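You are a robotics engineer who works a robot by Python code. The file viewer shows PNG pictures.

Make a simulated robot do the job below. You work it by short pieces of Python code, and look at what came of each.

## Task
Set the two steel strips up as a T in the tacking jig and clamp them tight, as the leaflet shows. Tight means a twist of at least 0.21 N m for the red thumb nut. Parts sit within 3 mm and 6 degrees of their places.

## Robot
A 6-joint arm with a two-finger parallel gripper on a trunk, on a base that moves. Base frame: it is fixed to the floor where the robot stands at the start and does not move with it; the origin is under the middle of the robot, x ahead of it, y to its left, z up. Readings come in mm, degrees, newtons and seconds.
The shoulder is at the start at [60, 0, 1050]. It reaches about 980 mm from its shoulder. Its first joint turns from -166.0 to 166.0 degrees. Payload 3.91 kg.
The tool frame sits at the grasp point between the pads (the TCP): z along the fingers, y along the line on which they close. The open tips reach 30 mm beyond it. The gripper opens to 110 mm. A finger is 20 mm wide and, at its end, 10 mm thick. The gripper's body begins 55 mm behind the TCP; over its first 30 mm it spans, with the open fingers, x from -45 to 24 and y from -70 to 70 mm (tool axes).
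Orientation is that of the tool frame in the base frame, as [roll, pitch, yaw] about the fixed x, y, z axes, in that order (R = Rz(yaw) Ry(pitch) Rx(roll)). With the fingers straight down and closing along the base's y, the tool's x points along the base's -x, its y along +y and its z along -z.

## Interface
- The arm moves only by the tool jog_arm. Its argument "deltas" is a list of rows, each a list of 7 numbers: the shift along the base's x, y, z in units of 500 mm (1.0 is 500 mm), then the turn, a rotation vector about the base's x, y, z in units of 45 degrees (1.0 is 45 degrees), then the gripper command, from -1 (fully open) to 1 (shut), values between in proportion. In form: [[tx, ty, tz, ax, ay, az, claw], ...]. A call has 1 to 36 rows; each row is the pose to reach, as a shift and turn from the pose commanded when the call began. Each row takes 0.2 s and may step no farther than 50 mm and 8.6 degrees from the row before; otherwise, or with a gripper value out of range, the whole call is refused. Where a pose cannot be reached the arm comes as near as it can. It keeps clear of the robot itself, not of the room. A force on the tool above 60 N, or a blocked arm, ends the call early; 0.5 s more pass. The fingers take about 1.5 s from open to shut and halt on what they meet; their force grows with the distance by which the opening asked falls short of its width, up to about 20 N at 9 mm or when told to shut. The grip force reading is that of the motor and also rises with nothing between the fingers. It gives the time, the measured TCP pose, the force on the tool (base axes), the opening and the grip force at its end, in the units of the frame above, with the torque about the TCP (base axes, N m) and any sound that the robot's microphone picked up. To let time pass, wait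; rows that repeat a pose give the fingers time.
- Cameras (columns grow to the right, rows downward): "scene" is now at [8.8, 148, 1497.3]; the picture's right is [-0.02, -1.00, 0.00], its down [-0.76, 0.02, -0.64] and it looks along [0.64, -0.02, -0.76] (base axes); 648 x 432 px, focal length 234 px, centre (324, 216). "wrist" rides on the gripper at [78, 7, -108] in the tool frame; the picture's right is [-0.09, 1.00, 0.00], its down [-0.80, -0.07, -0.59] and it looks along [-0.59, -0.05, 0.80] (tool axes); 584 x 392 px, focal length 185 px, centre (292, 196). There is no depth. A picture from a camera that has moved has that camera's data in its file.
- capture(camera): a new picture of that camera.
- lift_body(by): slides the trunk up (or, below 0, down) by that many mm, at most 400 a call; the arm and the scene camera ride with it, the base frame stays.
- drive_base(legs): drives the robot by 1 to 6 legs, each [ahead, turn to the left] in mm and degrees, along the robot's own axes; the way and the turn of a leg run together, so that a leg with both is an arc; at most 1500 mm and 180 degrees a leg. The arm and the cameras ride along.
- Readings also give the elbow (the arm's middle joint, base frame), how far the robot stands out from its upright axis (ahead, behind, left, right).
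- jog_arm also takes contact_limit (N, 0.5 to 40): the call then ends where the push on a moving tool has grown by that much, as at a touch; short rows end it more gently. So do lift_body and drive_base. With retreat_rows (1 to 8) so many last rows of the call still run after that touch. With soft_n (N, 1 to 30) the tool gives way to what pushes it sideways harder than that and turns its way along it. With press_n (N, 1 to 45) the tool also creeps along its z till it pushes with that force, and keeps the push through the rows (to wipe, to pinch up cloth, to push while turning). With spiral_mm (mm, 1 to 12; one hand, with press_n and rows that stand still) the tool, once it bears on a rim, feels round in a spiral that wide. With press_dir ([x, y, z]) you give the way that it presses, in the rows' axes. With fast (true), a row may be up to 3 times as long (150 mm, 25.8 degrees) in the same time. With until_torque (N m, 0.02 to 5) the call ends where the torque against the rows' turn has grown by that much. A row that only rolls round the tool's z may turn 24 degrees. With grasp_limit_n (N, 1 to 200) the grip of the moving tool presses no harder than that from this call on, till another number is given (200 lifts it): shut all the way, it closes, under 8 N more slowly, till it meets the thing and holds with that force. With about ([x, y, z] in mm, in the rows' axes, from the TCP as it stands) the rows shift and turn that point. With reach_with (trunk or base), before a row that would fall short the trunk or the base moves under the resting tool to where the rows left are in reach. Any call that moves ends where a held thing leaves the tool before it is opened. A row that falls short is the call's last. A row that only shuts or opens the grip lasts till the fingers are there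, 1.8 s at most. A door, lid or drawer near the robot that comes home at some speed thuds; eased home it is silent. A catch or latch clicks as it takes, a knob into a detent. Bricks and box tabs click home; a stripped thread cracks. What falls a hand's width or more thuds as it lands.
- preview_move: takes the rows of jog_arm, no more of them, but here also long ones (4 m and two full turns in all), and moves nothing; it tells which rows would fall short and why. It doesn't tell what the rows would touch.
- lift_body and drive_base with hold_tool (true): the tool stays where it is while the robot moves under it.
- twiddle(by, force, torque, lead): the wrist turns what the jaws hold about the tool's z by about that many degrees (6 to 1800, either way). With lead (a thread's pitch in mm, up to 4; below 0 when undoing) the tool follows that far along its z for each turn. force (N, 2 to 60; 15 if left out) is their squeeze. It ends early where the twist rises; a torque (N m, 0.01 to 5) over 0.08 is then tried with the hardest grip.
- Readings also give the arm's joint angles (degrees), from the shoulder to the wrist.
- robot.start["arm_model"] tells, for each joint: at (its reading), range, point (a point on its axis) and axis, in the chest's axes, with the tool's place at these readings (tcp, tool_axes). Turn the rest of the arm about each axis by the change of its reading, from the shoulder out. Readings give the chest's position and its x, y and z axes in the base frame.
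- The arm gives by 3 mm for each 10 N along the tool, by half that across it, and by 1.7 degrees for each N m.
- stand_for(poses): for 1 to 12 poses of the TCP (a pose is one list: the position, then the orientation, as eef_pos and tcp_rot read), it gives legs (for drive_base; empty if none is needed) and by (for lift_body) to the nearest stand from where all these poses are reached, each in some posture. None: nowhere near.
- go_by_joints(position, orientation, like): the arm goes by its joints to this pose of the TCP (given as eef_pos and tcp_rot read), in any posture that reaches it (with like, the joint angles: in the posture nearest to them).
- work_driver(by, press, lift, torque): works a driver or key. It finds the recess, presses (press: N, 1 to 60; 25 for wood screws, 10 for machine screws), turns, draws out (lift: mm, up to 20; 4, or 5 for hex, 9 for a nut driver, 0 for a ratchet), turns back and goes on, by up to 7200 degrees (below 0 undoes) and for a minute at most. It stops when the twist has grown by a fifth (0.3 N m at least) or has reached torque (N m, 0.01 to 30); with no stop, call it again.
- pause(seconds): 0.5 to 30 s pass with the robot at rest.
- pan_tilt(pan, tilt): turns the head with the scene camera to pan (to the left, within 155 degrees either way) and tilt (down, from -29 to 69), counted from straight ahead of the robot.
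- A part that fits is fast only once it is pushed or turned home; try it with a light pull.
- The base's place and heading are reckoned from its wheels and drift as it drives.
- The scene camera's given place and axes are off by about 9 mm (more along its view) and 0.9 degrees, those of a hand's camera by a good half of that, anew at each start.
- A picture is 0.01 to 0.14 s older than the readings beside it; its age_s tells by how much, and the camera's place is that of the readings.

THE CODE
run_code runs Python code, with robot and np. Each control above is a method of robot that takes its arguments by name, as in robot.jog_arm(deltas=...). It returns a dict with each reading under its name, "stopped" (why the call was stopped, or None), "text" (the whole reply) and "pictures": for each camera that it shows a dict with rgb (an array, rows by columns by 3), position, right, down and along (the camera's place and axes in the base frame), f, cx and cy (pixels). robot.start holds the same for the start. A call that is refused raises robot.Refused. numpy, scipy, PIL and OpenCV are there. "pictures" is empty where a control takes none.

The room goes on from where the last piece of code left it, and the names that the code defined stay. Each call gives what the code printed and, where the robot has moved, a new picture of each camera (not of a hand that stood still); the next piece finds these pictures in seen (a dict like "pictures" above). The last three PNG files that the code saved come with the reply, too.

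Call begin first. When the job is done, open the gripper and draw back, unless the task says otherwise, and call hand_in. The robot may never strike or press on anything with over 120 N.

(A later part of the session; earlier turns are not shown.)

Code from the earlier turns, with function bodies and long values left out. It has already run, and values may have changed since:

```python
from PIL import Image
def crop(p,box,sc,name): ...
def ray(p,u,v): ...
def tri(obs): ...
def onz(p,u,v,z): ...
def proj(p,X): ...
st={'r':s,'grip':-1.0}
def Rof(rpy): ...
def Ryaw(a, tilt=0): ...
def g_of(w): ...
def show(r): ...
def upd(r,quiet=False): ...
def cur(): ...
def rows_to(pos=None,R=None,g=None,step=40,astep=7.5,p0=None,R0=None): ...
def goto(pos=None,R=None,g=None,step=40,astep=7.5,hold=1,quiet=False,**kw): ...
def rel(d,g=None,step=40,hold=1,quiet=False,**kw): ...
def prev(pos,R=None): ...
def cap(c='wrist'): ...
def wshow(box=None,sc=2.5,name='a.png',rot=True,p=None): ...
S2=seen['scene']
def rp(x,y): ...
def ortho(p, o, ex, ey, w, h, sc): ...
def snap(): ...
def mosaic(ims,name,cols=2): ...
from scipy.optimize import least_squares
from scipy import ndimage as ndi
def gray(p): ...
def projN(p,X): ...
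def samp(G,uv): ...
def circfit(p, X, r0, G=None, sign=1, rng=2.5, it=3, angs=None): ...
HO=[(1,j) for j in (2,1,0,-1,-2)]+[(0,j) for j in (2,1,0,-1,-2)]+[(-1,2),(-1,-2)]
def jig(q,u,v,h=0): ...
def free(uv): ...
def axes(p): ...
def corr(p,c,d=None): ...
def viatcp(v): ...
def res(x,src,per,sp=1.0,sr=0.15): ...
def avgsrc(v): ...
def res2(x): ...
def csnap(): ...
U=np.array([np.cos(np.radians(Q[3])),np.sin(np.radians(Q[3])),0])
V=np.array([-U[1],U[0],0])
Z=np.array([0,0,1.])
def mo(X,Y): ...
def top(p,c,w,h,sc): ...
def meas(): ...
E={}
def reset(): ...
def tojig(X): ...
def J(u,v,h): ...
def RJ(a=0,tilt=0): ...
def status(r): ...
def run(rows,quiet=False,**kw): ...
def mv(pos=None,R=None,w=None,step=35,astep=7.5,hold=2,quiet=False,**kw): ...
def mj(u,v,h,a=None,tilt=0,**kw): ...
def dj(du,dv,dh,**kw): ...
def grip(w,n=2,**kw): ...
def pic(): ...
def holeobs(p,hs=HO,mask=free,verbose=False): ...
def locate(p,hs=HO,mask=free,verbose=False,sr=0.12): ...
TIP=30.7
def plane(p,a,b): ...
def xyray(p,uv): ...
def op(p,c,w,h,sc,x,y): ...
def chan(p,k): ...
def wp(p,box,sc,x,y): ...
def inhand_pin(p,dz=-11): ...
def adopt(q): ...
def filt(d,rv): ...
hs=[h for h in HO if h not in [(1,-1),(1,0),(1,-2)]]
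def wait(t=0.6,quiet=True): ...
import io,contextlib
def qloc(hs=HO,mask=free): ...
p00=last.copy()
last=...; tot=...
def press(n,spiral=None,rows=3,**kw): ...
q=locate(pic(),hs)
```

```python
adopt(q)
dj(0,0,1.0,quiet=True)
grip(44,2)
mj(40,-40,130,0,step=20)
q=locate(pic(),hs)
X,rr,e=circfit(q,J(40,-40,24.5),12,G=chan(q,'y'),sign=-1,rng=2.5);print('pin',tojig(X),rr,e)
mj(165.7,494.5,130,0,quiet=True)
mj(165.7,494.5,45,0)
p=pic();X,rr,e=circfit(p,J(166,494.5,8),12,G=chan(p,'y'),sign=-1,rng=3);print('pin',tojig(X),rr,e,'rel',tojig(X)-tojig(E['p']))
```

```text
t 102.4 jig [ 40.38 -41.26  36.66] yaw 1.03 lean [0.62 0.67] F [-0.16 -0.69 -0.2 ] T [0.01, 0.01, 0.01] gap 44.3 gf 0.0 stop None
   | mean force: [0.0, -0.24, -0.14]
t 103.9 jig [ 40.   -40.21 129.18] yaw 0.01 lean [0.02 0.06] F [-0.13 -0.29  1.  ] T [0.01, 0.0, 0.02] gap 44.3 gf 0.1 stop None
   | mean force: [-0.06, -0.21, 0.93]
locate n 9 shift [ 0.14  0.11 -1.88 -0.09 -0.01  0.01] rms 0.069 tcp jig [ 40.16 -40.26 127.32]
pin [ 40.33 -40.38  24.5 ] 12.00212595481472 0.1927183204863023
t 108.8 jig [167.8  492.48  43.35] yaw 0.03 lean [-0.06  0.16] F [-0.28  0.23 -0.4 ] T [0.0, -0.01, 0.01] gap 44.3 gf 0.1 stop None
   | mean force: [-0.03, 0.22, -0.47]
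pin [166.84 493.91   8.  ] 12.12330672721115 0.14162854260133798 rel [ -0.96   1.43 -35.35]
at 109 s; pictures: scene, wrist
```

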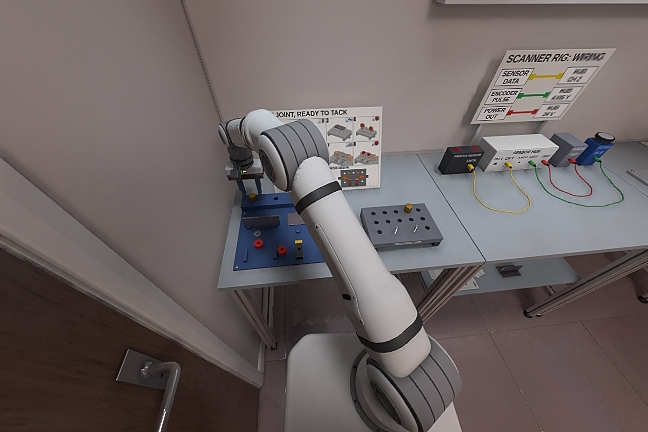

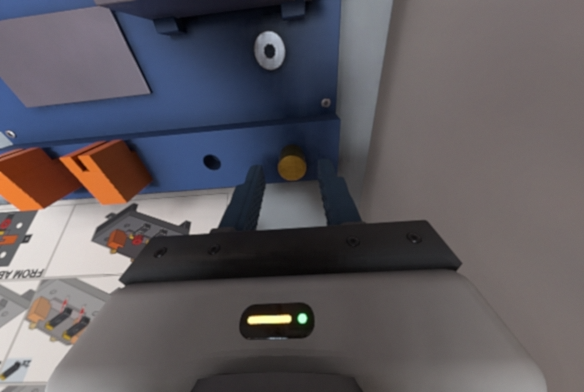

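```python
mj(166.3,494.2,19,0,step=8,contact_limit=5)
p=pic();X,rr,e=circfit(p,J(166,494.5,8),12,G=chan(p,'y'),sign=-1,rng=3);d=tojig(X)-tojig(E['p']);print('pin',tojig(X),rr,e,'rel',d)
if np.abs(d[:2]).max()>0.7:
    dj(d[0],d[1],0)
    p=pic();X,rr,e=circfit(p,J(166,494.5,8),12,G=chan(p,'y'),sign=-1,rng=3);d=tojig(X)-tojig(E['p']);print('pin',tojig(X),rr,e,'rel',d)
assert np.abs(d[:2]).max()<1.3
grip(0,3)
r=dj(0,0,12,step=3,contact_limit=10);assert not r['stopped']
r=dj(0,0,20,step=4,contact_limit=10);assert not r['stopped']
inhand_pin(pic())
mj(166,490,130,0,quiet=True)
mj(40,40,130,0,quiet=True)
mj(40,40,68,0)
hs=[h for h in HO if h not in [(1,-1),(1,0),(1,1),(1,2)]]
q=locate(pic(),hs);adopt(q);d=inhand_pin(q)
```

```text
t 110.5 jig [166.21 494.3   19.23] yaw 0.01 lean [-0.02  0.09] F [-0.42 -0.26  0.4 ] T [0.01, 0.0, 0.01] gap 44.3 gf 0.1 stop None
   | mean force: [-0.27, 0.14, 0.13]
pin [166.71 494.06   8.  ] 12.034695512130883 0.16829388963658265 rel [  0.5   -0.24 -11.23]
t 111.7 jig [166.32 494.35  19.44] yaw 0.01 lean [-0.03  0.11] F [-0.08  0.21 -0.4 ] T [-0.01, 0.01, 0.0] gap 23.2 gf 20.4 stop None
   | mean force: [-0.28, -0.15, 0.09]
t 113.0 jig [166.35 494.5   31.42] yaw 0.03 lean [-0.04  0.12] F [-0.13 -0.39 -2.  ] T [0.03, 0.0, 0.02] gap 23.2 gf 19.9 stop None
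   | mean force: [-0.21, 0.1, -1.4]
t 114.7 jig [166.56 494.31  51.38] yaw 0.03 lean [-0.04  0.14] F [-0.38 -0.87 -1.5 ] T [0.0, -0.01, 0.01] gap 23.2 gf 20.4 stop None
   | mean force: [0.16, -0.1, -1.02]
pin in hand [-0.71  0.37] 11.6 0.29
t 120.0 jig [39.71 40.12 67.58] yaw 0.05 lean [-0.07  0.09] F [-0.16  0.52 -0.9 ] T [-0.02, -0.03, 0.02] gap 23.2 gf 19.8 stop None
   | mean force: [-0.35, 0.3, -1.8]
locate n 7 shift [-1.07  0.61 -0.54  0.02  0.05  0.03] rms 0.062 tcp jig [38.62 40.91 66.98]
pin in hand [-0.91  0.26] 11.63 0.26
at 120 s; pictures: scene, wrist
```

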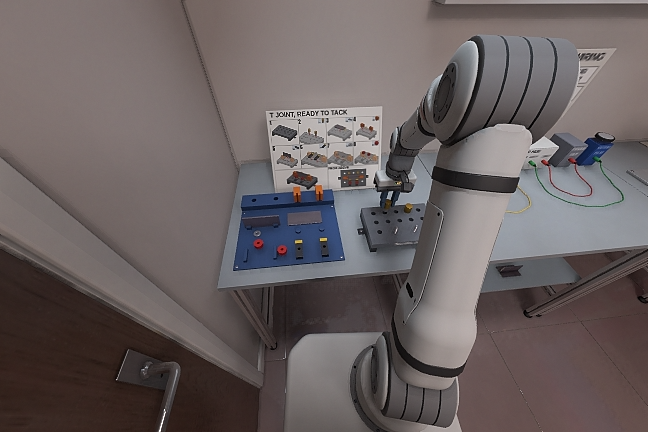

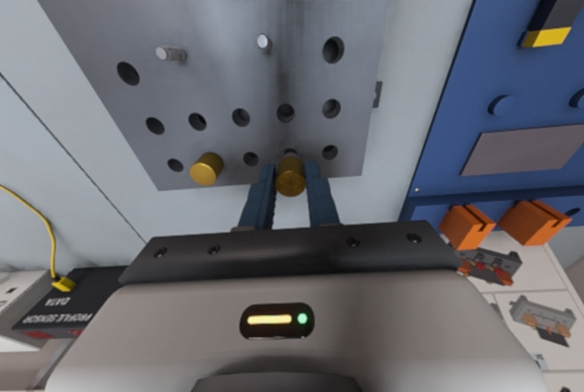

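```python
def servo(u,v,h,a,hs,tol=0.5,n=4,mask=free):
    for i in range(n):
        mj(u,v,h,a,quiet=True)
        q=qloc(hs,mask);adopt(q);e=tojig(q['tcp'])-[u,v,h]
        print('  servo err',e)
        if np.abs(e[:2]).max()<tol: break
    return q
q=servo(40.3,40,55,0,hs)
r=mj(40.3,40,33,step=2,contact_limit=4,hold=0)
q=locate(pic(),hs);adopt(q)
if tojig(E['p'])[2]>45:
    press(8,2.5);q=locate(pic(),hs);adopt(q)
wshow((200,80,390,240),5,'a.png',p=q);
```

```text
servo err [1.02 0.65 0.54]
  servo err [ 0.25 -0.25  0.77]
t 123.1 jig [40.17 38.72 47.02] yaw 0.04 lean [-0.28 -0.21] F [-0.57  0.35 -1.9 ] T [0.03, 0.0, 0.02] gap 23.2 gf 19.9 stop stopped in row 7: the force on the tool changed by as much as was asked; the commanded pose now lies on the row's line, as far along as the tool got
   | stopped in row 7: the force on the tool changed by as much as was asked; the commanded pose now lies on the row's line, as far along as the tool got
locate n 7 shift [-0.38  1.05  0.1  -0.07  0.    0.01] rms 0.048 tcp jig [39.86 39.69 47.13]
t 128.6 jig [39.29 40.41 37.04] yaw 0.22 lean [ 0.13 -0.75] F [-0.63 -2.55  0.6 ] T [-0.07, 0.04, -0.01] gap 23.2 gf 19.9 stop stopped in row 3: it sank and bears again, or is held from two sides; the commanded pose is now the measured one
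   | mean force: [-0.59, 1.92, 5.26]
   | the tool went since the first touch: [-0.2, 1.2, 0.2]
   | stopped in row 3: it sank and bears again, or is held from two sides; the commanded pose is now the measured one
locate n 7 shift [ 0.68  0.55  0.02 -0.14 -0.02  0.  ] rms 0.039 tcp jig [40.02 40.64 37.08]
at 129 s; pictures: scene, wrist, a.png
```

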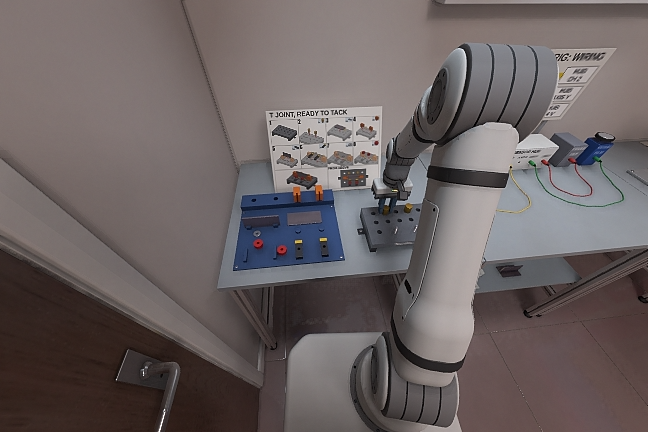

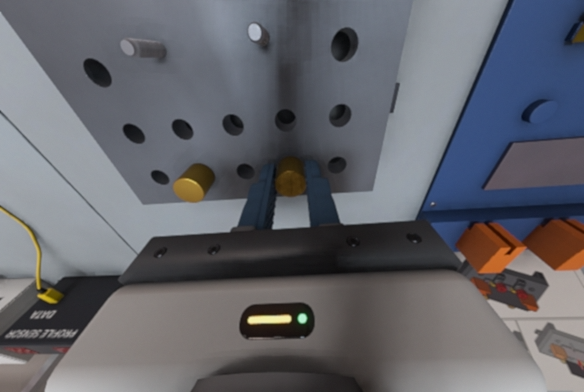

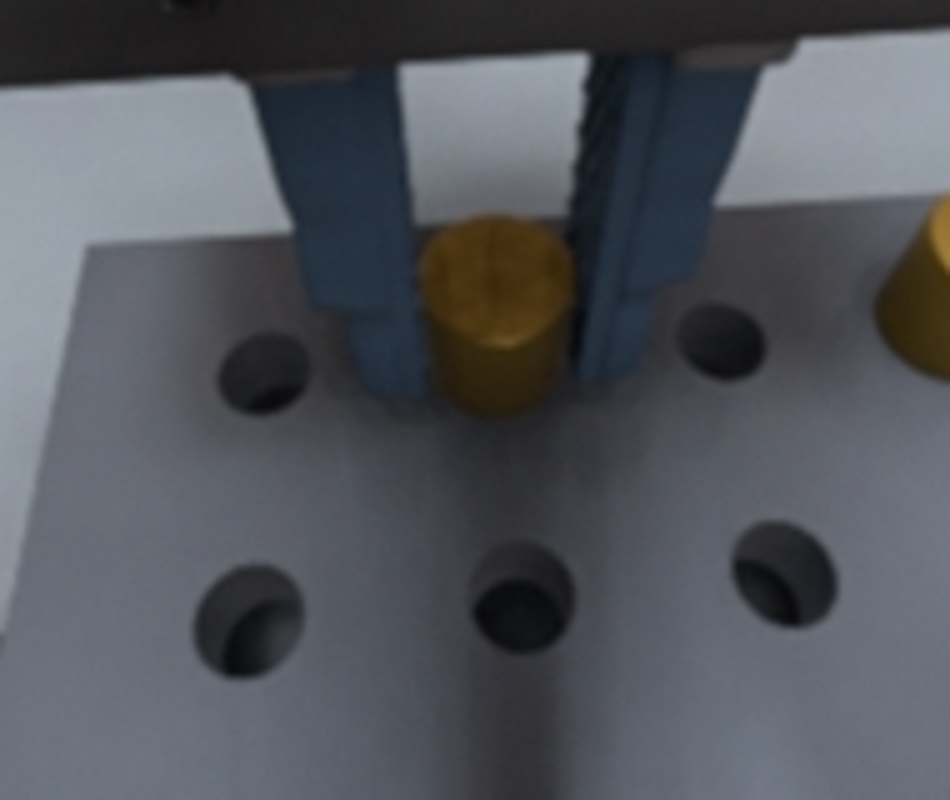

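```python
grip(44,2)
dj(0,0,50,step=15,quiet=True)
mj(30,0,120,0,w=80)
hs=[h for h in HO if h not in [(1,-1),(1,1)]]
q=locate(pic(),hs);adopt(q)
for v0 in (40,-40):
    X,rr,e=circfit(q,J(40,v0,24.5),12,G=chan(q,'y'),sign=-1,rng=2.5);print('pin',tojig(X),rr,e)
wshow((170,60,410,220),5,'a.png',p=q)
mj(76.7,314.5,110,90,quiet=True)
mj(76.7,314.5,60,90)
F1=pic()
Image.fromarray(top(F1,J(76.7,314.5,-35),160,100,8)).save('b.png')
```

```text
t 129.6 jig [40.12 40.74 37.01] yaw 0.23 lean [ 0.13 -0.87] F [-0.04 -0.5  -0.2 ] T [-0.01, -0.02, -0.03] gap 44.1 gf 0.1 stop None
   | mean force: [0.07, -0.35, 0.02]
t 131.8 jig [ 30.16   0.11 120.39] yaw -0.09 lean [-0.11 -0.01] F [-0.34  0.73  0.  ] T [-0.05, 0.0, 0.02] gap 80.1 gf 0.0 stop None
   | mean force: [-0.06, -0.15, 0.29]
locate n 10 shift [ 0.66  0.63  0.56 -0.01  0.06 -0.18] rms 0.068 tcp jig [ 30.73   0.43 120.88]
pin [40.19 40.12 24.5 ] 11.96188642557853 0.13591806974332687
pin [ 40.33 -40.34  24.5 ] 12.096693356184058 0.18104804603136815
t 135.7 jig [ 76.75 314.59  60.06] yaw 90.08 lean [0.01 0.04] F [-0.14  0.71  0.8 ] T [0.01, 0.04, -0.01] gap 80.1 gf 0.0 stop None
   | mean force: [0.16, 0.39, -0.41]
at 136 s; pictures: scene, wrist, a.png, b.png
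```

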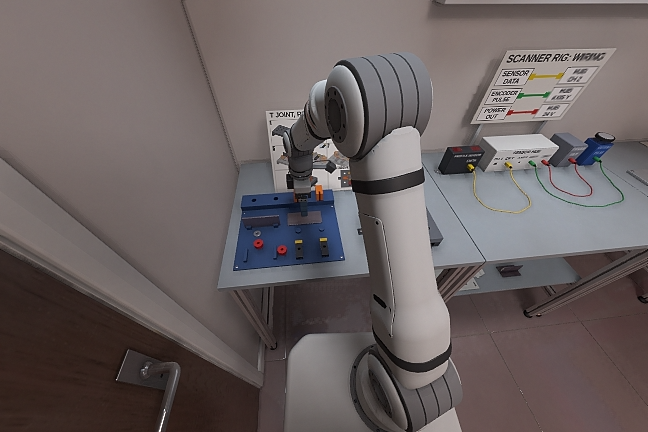

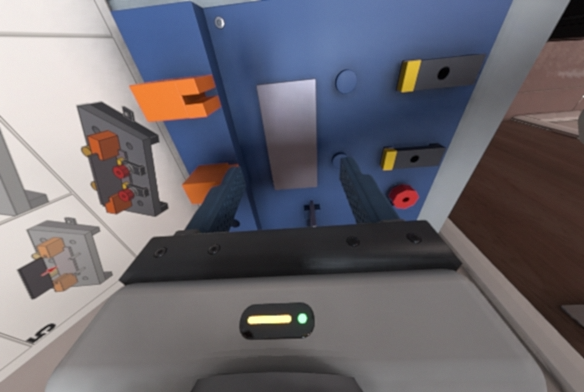

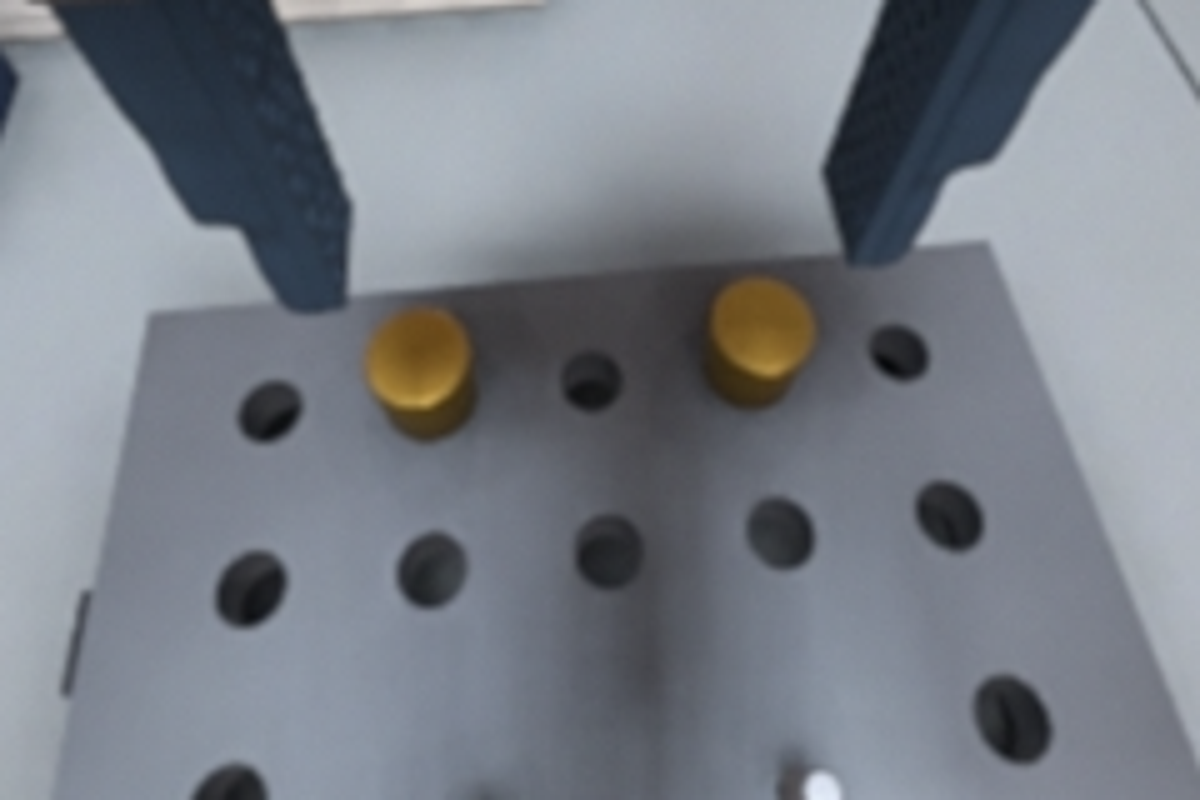

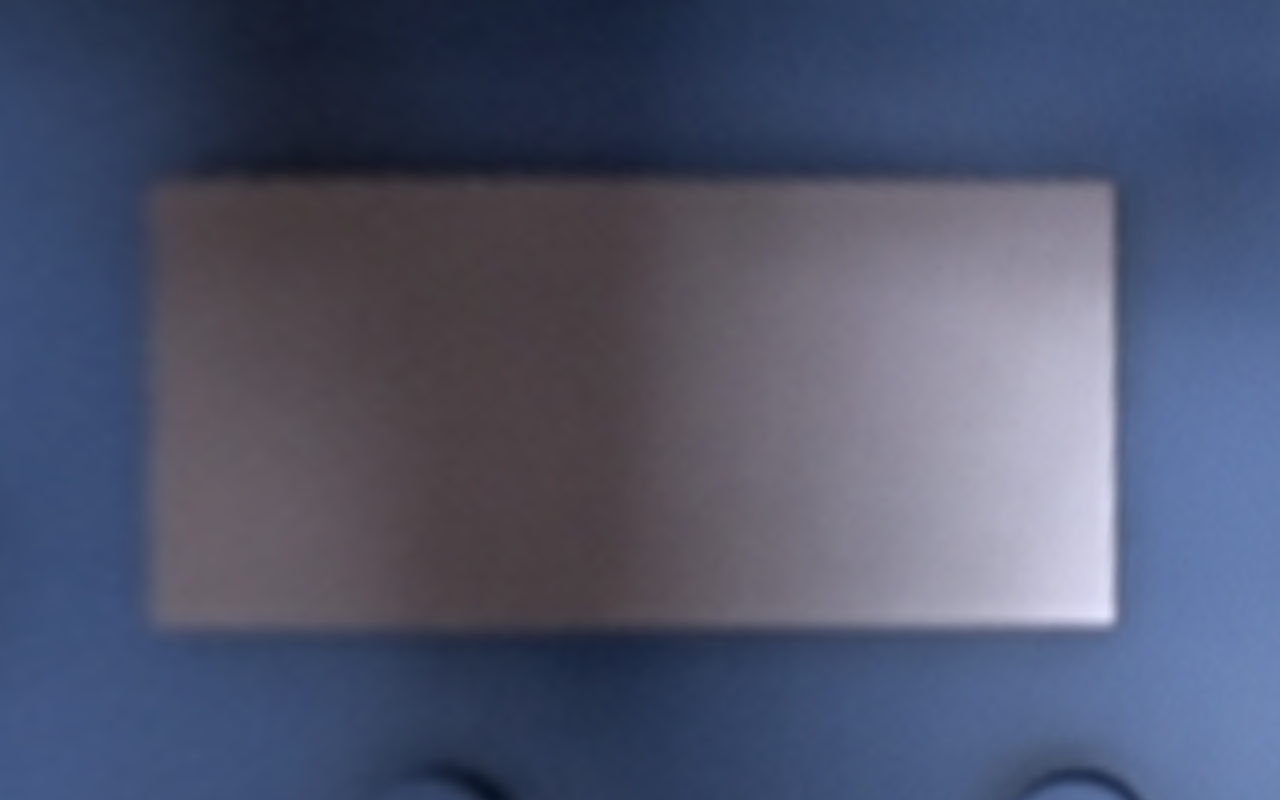

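```python
mj(76.2,315.2,40,90,w=68)
r=mj(76.2,315.2,0,90,step=8,contact_limit=4)
assert not r['stopped']
r=mj(76.2,315.2,-14,90,step=1.5,contact_limit=2.5,hold=0)
F2=pic()
Image.fromarray(top(F2,J(76.2,315.2,-35),160,100,8)).save('b.png')
```

```text
t 136.5 jig [ 76.54 314.9   40.2 ] yaw 89.94 lean [0.03 0.06] F [ 1.2  -0.01 -0.8 ] T [0.0, 0.02, 0.02] gap 68.3 gf 0.0 stop None
   | mean force: [-0.04, -0.19, -0.22]
t 138.6 jig [ 76.04 315.33  -0.69] yaw 89.92 lean [0.03 0.06] F [ 0.06 -0.41  1.  ] T [-0.04, -0.01, -0.03] gap 68.3 gf 0.3 stop None
   | mean force: [0.04, 0.29, -0.15]
t 140.5 jig [ 76.53 315.01  -7.55] yaw 89.76 lean [-0.    0.15] F [0.11 1.29 1.5 ] T [-0.02, 0.04, 0.0] gap 68.3 gf 0.0 stop stopped in row 7: the force on the tool changed by as much as was asked; the commanded pose now lies on the row's line, as far along as the tool got
   | stopped in row 7: the force on the tool changed by as much as was asked; the commanded pose now lies on the row's line, as far along as the tool got
at 141 s; pictures: scene, wrist, b.png
```

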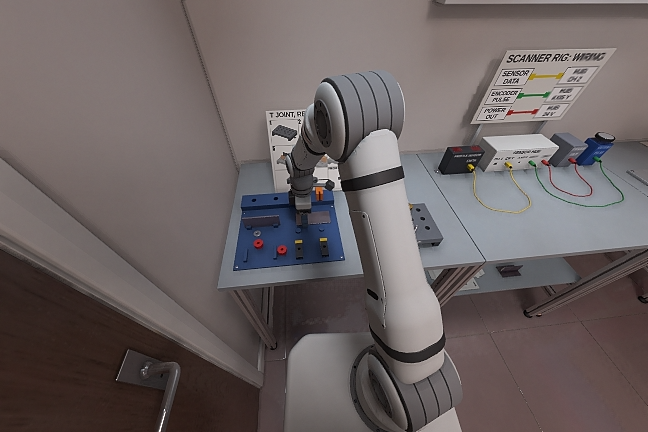

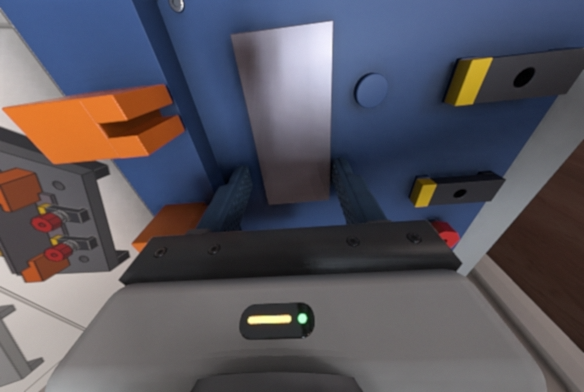

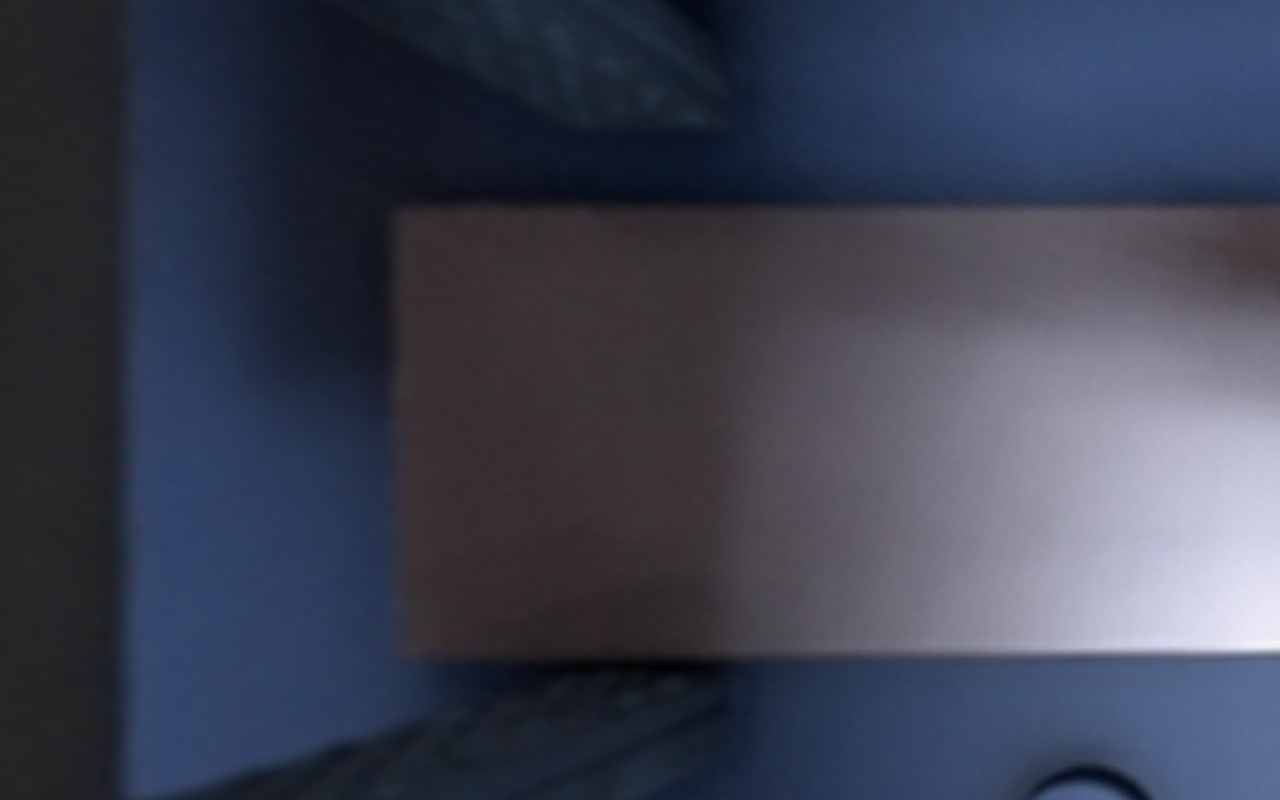

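```python
TRAY=-7.55-TIP+0.4
mj(76.2,315.2,50,90,step=12)
mj(72.3,286,60,90)
F3=pic()
Image.fromarray(top(F3,J(72.3,286,-34),160,100,8)).save('b.png')
S3=cap('scene')
a=Image.fromarray(np.asarray(S2['rgb'])).crop((220,180,360,280)).resize((700,500),Image.LANCZOS)
b=Image.fromarray(np.asarray(S3['rgb'])).crop((220,180,360,280)).resize((700,500),Image.LANCZOS)
mosaic([np.asarray(a),np.asarray(b)],'a.png')
```

```text
t 142.0 jig [ 76.67 314.88  49.92] yaw 90.00 lean [-0.06 -0.11] F [-0.3   0.03  0.3 ] T [0.01, 0.01, 0.01] gap 68.3 gf 0.0 stop None
   | mean force: [-0.41, -0.42, 0.12]
t 143.1 jig [ 71.93 286.8   60.26] yaw 90.03 lean [-0.03 -0.06] F [ 0.94  0.42 -0.1 ] T [-0.03, -0.04, 0.0] gap 68.3 gf 0.1 stop None
   | mean force: [-0.12, -0.56, 0.46]
at 143 s; pictures: scene, wrist, b.png, a.png
```

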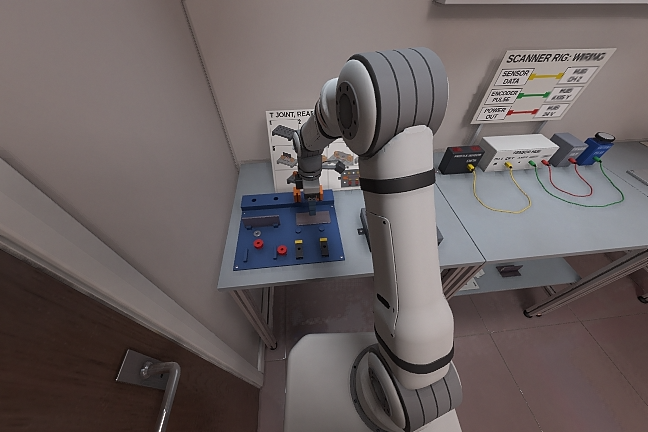

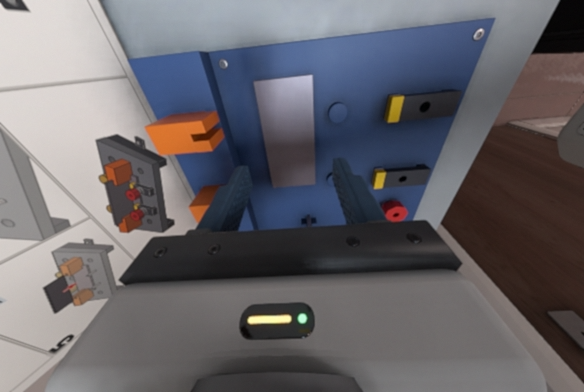

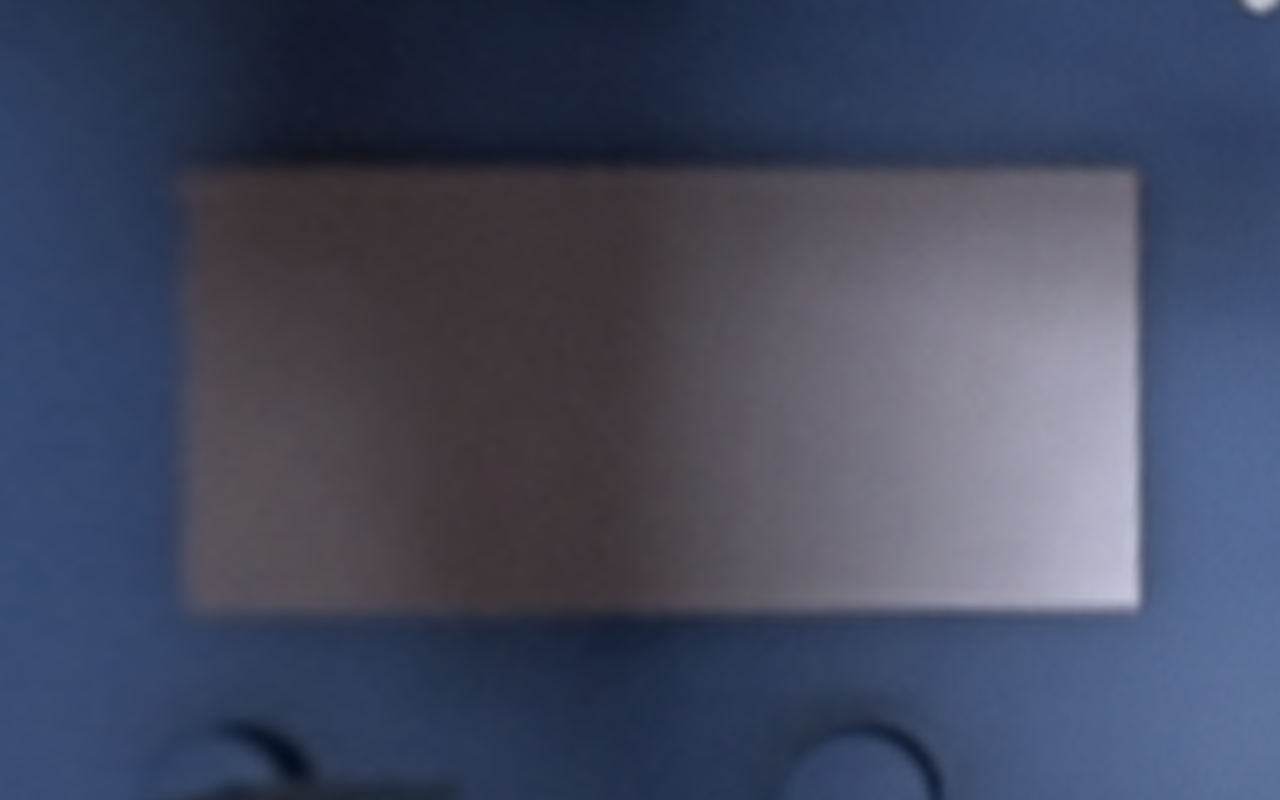

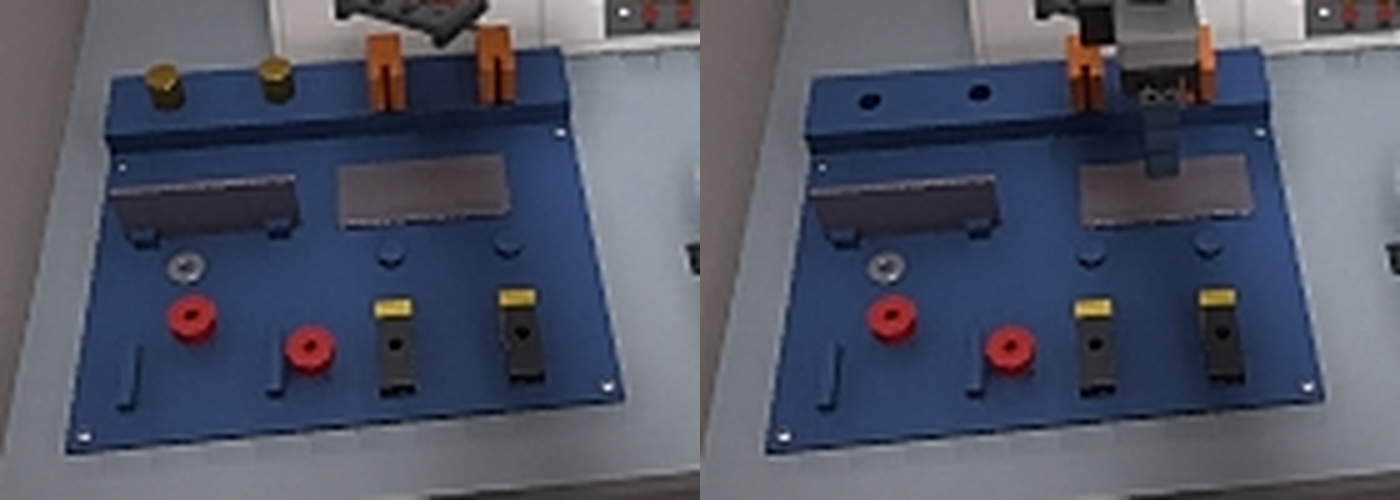

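```python
def rectfit(p,c,a,L,W,G,sign=-1,rng=3,sides=None,fixL=False,it=3):
    # horizontal rectangle, L along v (turned by a), W along u; sides: list of (side, from, to) in mm along it
    c=np.array(c,float)
    if sides is None: sides=[('u+',-L/2+4,L/2-4),('u-',-L/2+4,L/2-4),('v+',-W/2+3,W/2-3),('v-',-W/2+3,W/2-3)]
    for k in range(it):
        eu=np.cos(np.radians(a))*U+np.sin(np.radians(a))*V;ev=np.cross(Z,eu);pts=[]
        for sd in sides:
            s_,t0,t1=sd[:3];sg=1 if s_[1]=='+' else -1;sgn=sd[3] if len(sd)>3 else sign
            n_,t_,half=(eu*sg,ev,W/2) if s_[0]=='u' else (ev*sg,eu,L/2)
            ts=np.linspace(t0,t1,max(3,int(abs(t1-t0)/2)));rs=half+np.linspace(-rng,rng,41)
            P=c+ts[:,None,None]*t_+rs[None,:,None]*n_
            I=ndi.gaussian_filter1d(samp(G,projN(p,P)),3,axis=1,order=1,mode='nearest')
            I=np.abs(I) if sgn==0 else I*sgn
            j=I.argmax(1)
            for t,jj in zip(ts,j):
                if 0<jj<40: pts.append((s_[0]=='u',sg,t,rs[jj]))
        pts=np.array(pts,float);isu,sg,t,r_=pts.T
        def rs_(x):
            return np.r_[np.where(isu>0,r_-(x[4]/2+sg*(x[0]-t*x[2])),r_-(x[3]/2+sg*(x[1]+t*x[2]))),(x[3]-L)*(30 if fixL else 0.01),(x[4]-W)*(30 if fixL else 0.01),0.001*x[:3]]
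        f=least_squares(rs_,[0,0,0,L,W],loss='soft_l1',f_scale=0.2)
        c=c+f.x[0]*eu+f.x[1]*ev;a+=np.degrees(f.x[2]);L2,W2=f.x[3:]
    print('rect',tojig(c),'ang %.2f L %.2f W %.2f rms %.2f'%(a,L2,W2,np.sqrt(np.mean(f.fun**2))),'rel',tojig(c)-tojig(p['tcp']))
    return c,a,L2,W2
c,a,_,_=rectfit(F3,J(73.8,283.2,-34),0,120,56,chan(F3,'R'))
mj(73.2,283.2,30,90)
r=mj(73.2,283.2,-2,90,step=8,contact_limit=4)
assert not r['stopped']
p=pic();c,a,_,_=rectfit(p,J(73.2,283.2,-34),0,120,56,chan(p,'R'))
Image.fromarray(top(p,J(73.2,283.2,-34),160,100,8)).save('b.png')
```

```text
rect [ 73.5  283.43 -34.  ] ang 0.08 L 119.45 W 55.39 rms 0.24 rel [  1.58  -3.38 -94.26]
t 143.7 jig [ 73.03 283.24  30.14] yaw 90.02 lean [-0.03 -0.06] F [0.03 0.3  1.1 ] T [0.02, 0.01, 0.0] gap 68.3 gf 0.0 stop None
   | mean force: [0.43, -0.24, -0.6]
t 145.6 jig [ 73.45 282.82  -1.95] yaw 90.02 lean [-0.03 -0.07] F [ 0.58 -0.25 -0.1 ] T [0.02, -0.04, 0.03] gap 68.3 gf 0.0 stop None
   | mean force: [0.0, 0.08, 0.05]
rect [ 72.33 285.   -34.  ] ang 0.16 L 120.32 W 55.90 rms 0.24 rel [ -1.12   2.17 -32.05]
at 146 s; pictures: scene, wrist, b.png
```

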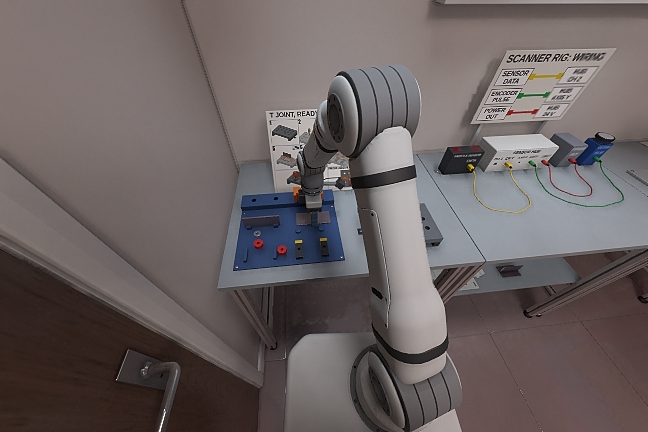

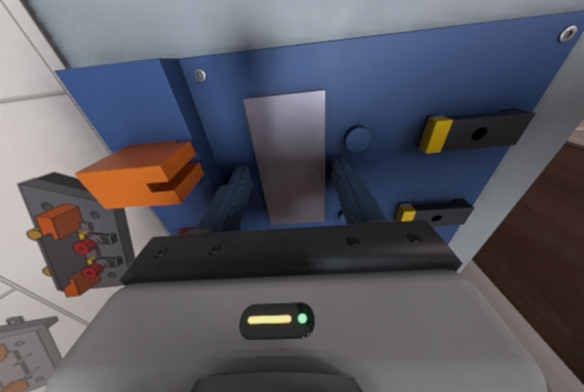

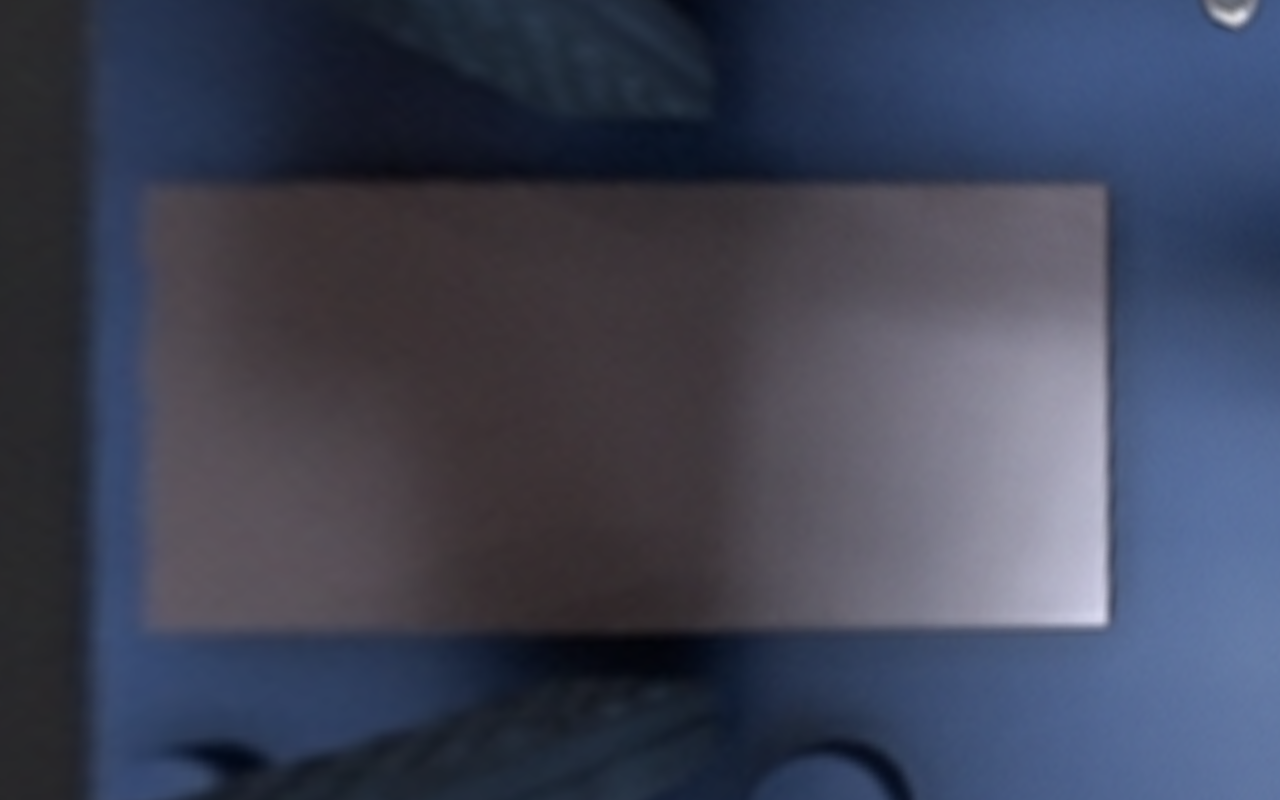

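```python
dj(-1.1,2.0,0)
r=dj(0,0,-10,step=1.2,contact_limit=2.5,hold=0)
p=pic();c,a,_,_=rectfit(p,J(72.3,285,-34),0,120,56,chan(p,'R'))
d=tojig(c)-tojig(p['tcp']);assert np.abs(d[:2]).max()<2.5
dj(0,0,0.6)
grip(0,3)
p=pic();c,a,_,_=rectfit(p,c,0,120,56,chan(p,'R'),sides=[('u+',-56,-14),('u-',-56,-14),('v+',-25,25),('v-',-25,25)])
dz=(c-p['tcp'])[2]
dj(0,0,15,step=3)
p=pic();c,a,_,_=rectfit(p,c+15*Z,0,120,56,chan(p,'R'),sides=[('u+',-56,-14),('u-',-56,-14),('v+',-25,25),('v-',-25,25)])
Image.fromarray(top(p,c,160,100,8)).save('b.png')
```

```text
t 146.3 jig [ 72.28 284.43  -2.09] yaw 90.04 lean [-0.04 -0.1 ] F [-0.3  -1.08 -0.1 ] T [0.01, 0.0, 0.0] gap 68.3 gf 0.0 stop None
   | mean force: [-0.38, -0.21, -0.19]
t 148.4 jig [ 72.61 285.23  -8.46] yaw 90.03 lean [-0.03 -0.23] F [-0.67 -0.74  0.3 ] T [0.02, -0.03, -0.02] gap 68.3 gf 0.0 stop stopped in row 8: the force on the tool changed by as much as was asked; the commanded pose now lies on the row's line, as far along as the tool got
   | stopped in row 8: the force on the tool changed by as much as was asked; the commanded pose now lies on the row's line, as far along as the tool got
rect [ 72.92 284.25 -34.  ] ang 0.21 L 119.63 W 55.53 rms 0.49 rel [  0.31  -0.99 -25.54]
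t 149.0 jig [ 72.62 285.1   -8.16] yaw 90.08 lean [-0.04 -0.12] F [-0.29  0.13  0.3 ] T [0.02, -0.03, 0.0] gap 68.3 gf 0.1 stop None
   | mean force: [-0.38, 1.06, 0.46]
t 150.2 jig [ 72.54 285.07  -8.23] yaw 90.11 lean [-0.01 -0.09] F [1.27 0.69 0.6 ] T [-0.21, -0.09, 0.04] gap 55.4 gf 20.1 stop None
   | mean force: [0.04, 0.15, 0.81]
rect [ 72.27 285.9  -34.  ] ang 0.26 L 121.34 W 55.11 rms 0.29 rel [ -0.26   0.83 -25.77]
t 151.7 jig [ 72.61 285.08   6.74] yaw 90.11 lean [ 0.01 -0.09] F [ 0.44 -0.74 -1.8 ] T [-0.03, 0.01, -0.01] gap 55.4 gf 19.9 stop None
   | mean force: [-0.22, -0.22, -2.44]
rect [ 72.32 285.91 -19.  ] ang 0.34 L 121.56 W 55.23 rms 0.20 rel [ -0.29   0.83 -25.74]
at 152 s; pictures: scene, wrist, b.png
```

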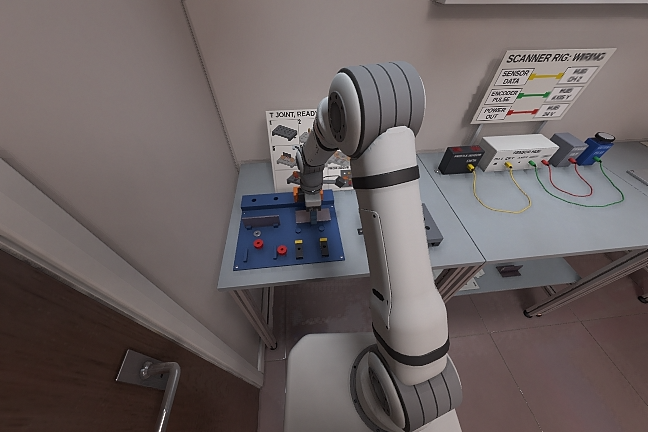

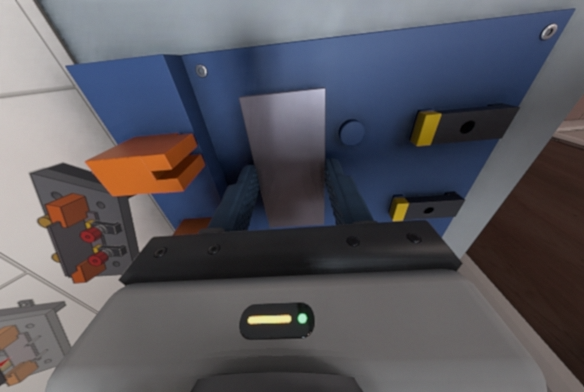

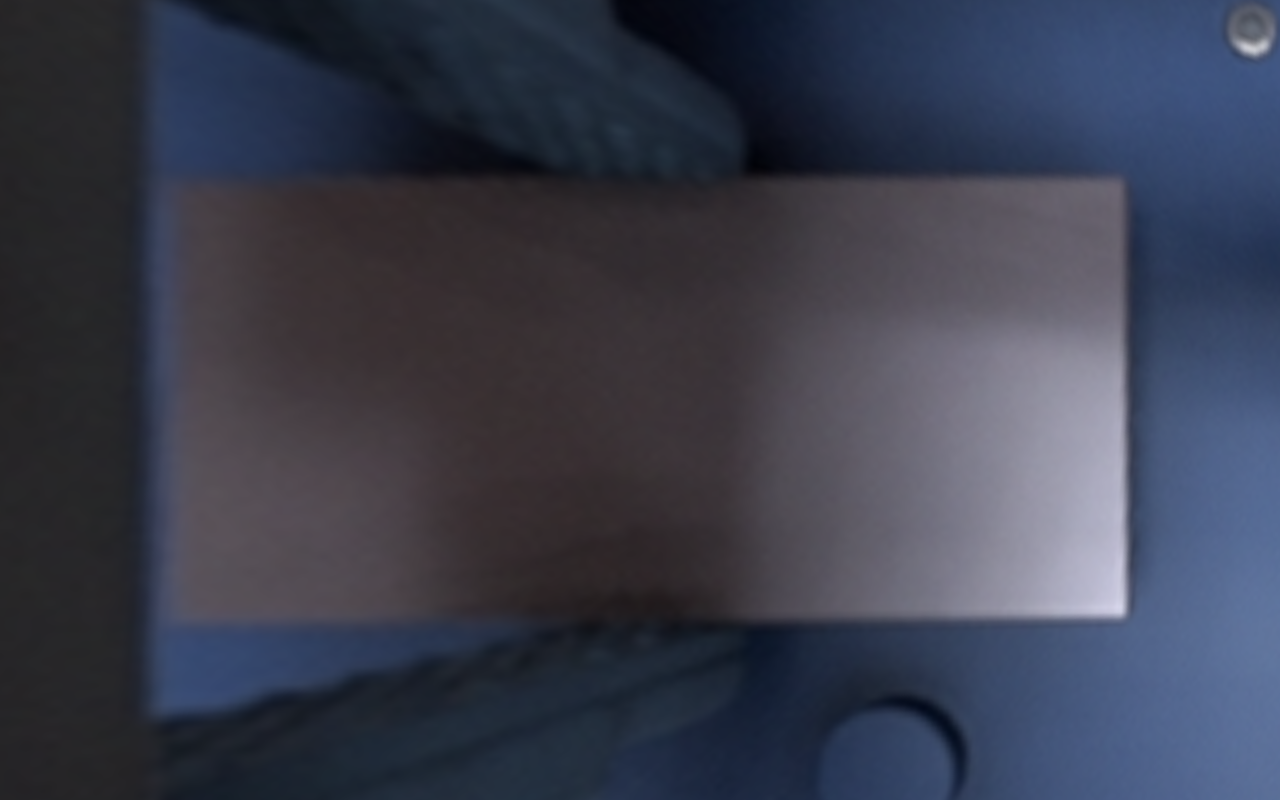

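```python
mj(72.6,285,110,90,step=20,quiet=True)
mj(-3,0,110,90,step=25,quiet=True)
mj(-3,0,70,90,step=15)
def free2(uv):
    u,v=uv
    return 8<v<218 and 8<u<576
hs=[(1,-2),(0,-2),(-1,-2),(1,0)]
q=locate(pic(),[(1,-2),(0,-2),(-1,-2)],free2,verbose=True)
Image.fromarray(top(q,J(0,0,0),230,150,6)).save('b.png')
```

```text
t 157.4 jig [-3.52 -0.29 69.79] yaw 90.04 lean [ 0.02 -0.02] F [ 0.77 -0.37 -2.7 ] T [-0.02, 0.0, -0.01] gap 55.4 gf 19.9 stop None
   | mean force: [0.18, -0.27, -2.42]
(1, -2) [ 40.64 -80.13   0.  ] 7.92 0.05
(0, -2) [  0.84 -80.2    0.  ] 7.85 0.06
(-1, -2) [-39.26 -80.11   0.  ] 7.8 0.03
locate n 3 shift [-0.73  0.07  0.2   0.    0.01  0.  ] rms 0.079 tcp jig [-4.25 -0.15 69.99]
at 157 s; pictures: scene, wrist, b.png
```

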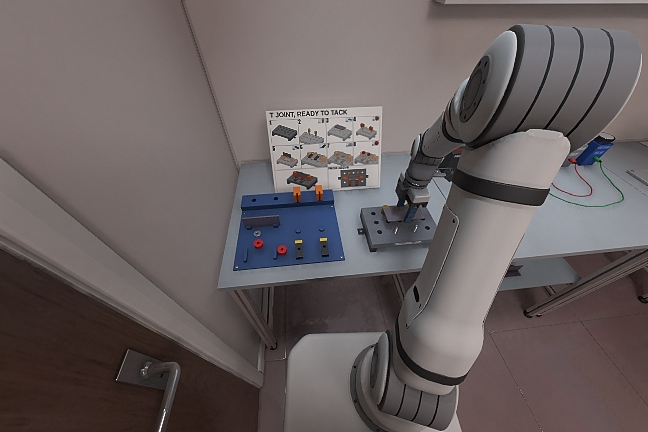

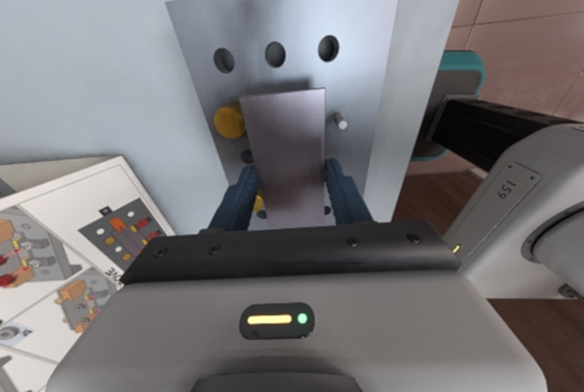

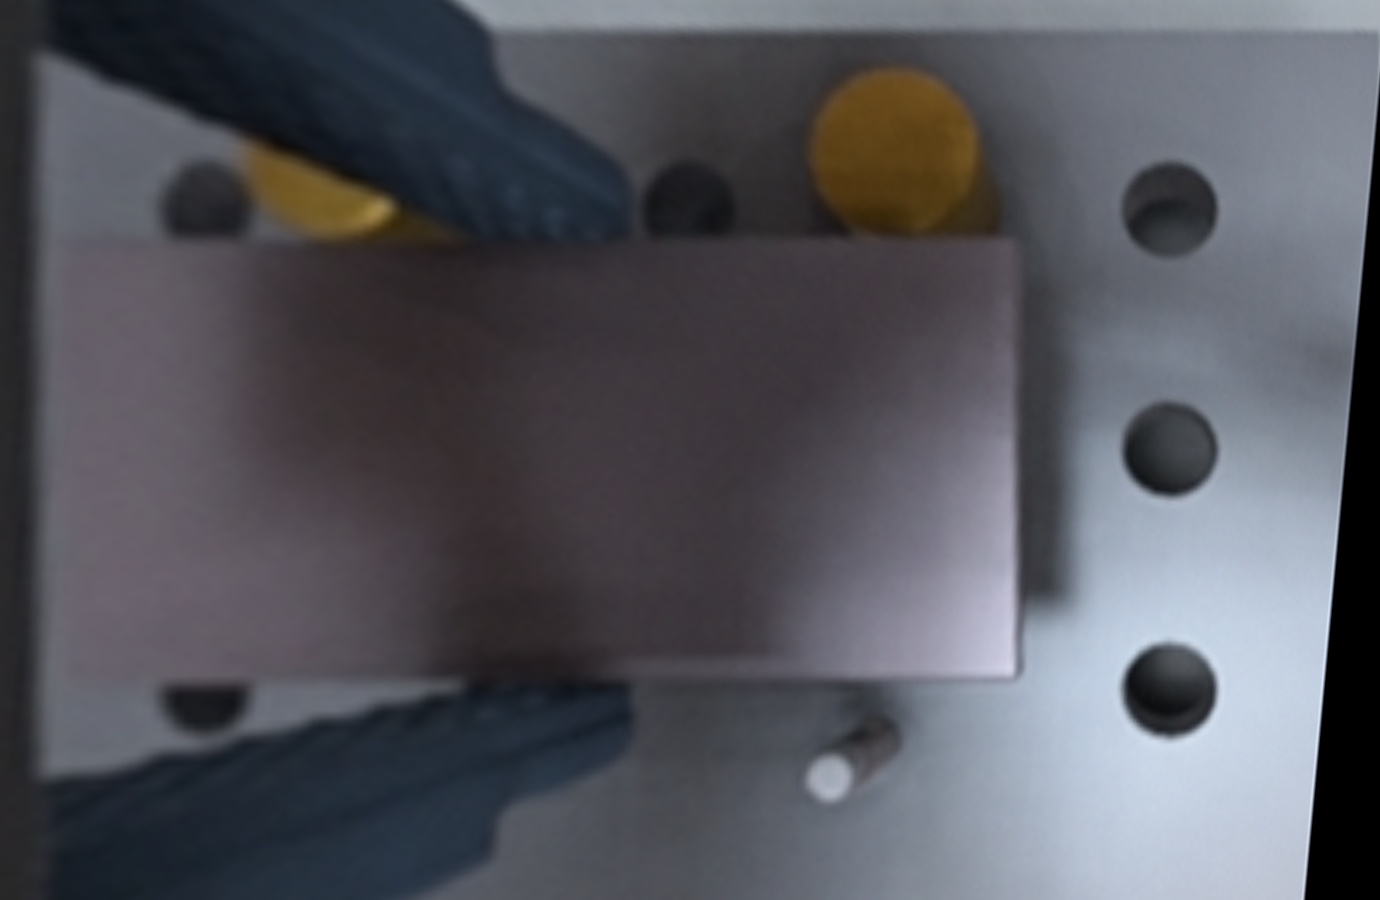

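```python
adopt(q);hs=[(1,-2),(0,-2),(-1,-2)]
r=mj(-3,0,33,90,step=6,contact_limit=4);assert not r['stopped']
q=servo(-2,0,32.5,90,hs,tol=0.45,mask=free2)
r=dj(4.5,0,0,step=0.7,contact_limit=2,hold=0)
q=locate(pic(),hs,free2);adopt(q)
Image.fromarray(top(q,J(0,-30,5),140,110,9)).save('b.png')
```

```text
t 159.5 jig [-2.99 -0.11 32.83] yaw 90.05 lean [-0.02 -0.03] F [ 0.97 -0.39 -2.1 ] T [-0.04, -0.01, -0.02] gap 55.4 gf 19.4 stop None
   | mean force: [0.16, 0.05, -2.39]
  servo err [0.67 0.43 0.24]
  servo err [0.7  0.37 0.29]
  servo err [-0.07  0.42  0.2 ]
t 163.7 jig [ 1.51 -1.62 32.79] yaw 89.93 lean [-0.19 -0.07] F [ 0.02 -0.91 -2.8 ] T [-0.03, 0.07, -0.01] gap 55.4 gf 19.9 stop stopped in row 7: the force on the tool changed by as much as was asked; the commanded pose now lies on the row's line, as far along as the tool got
   | stopped in row 7: the force on the tool changed by as much as was asked; the commanded pose now lies on the row's line, as far along as the tool got
locate n 3 shift [-0.8   0.86 -0.41  0.03 -0.01 -0.03] rms 0.087 tcp jig [ 0.84 -0.66 32.41]
at 164 s; pictures: scene, wrist, b.png
```

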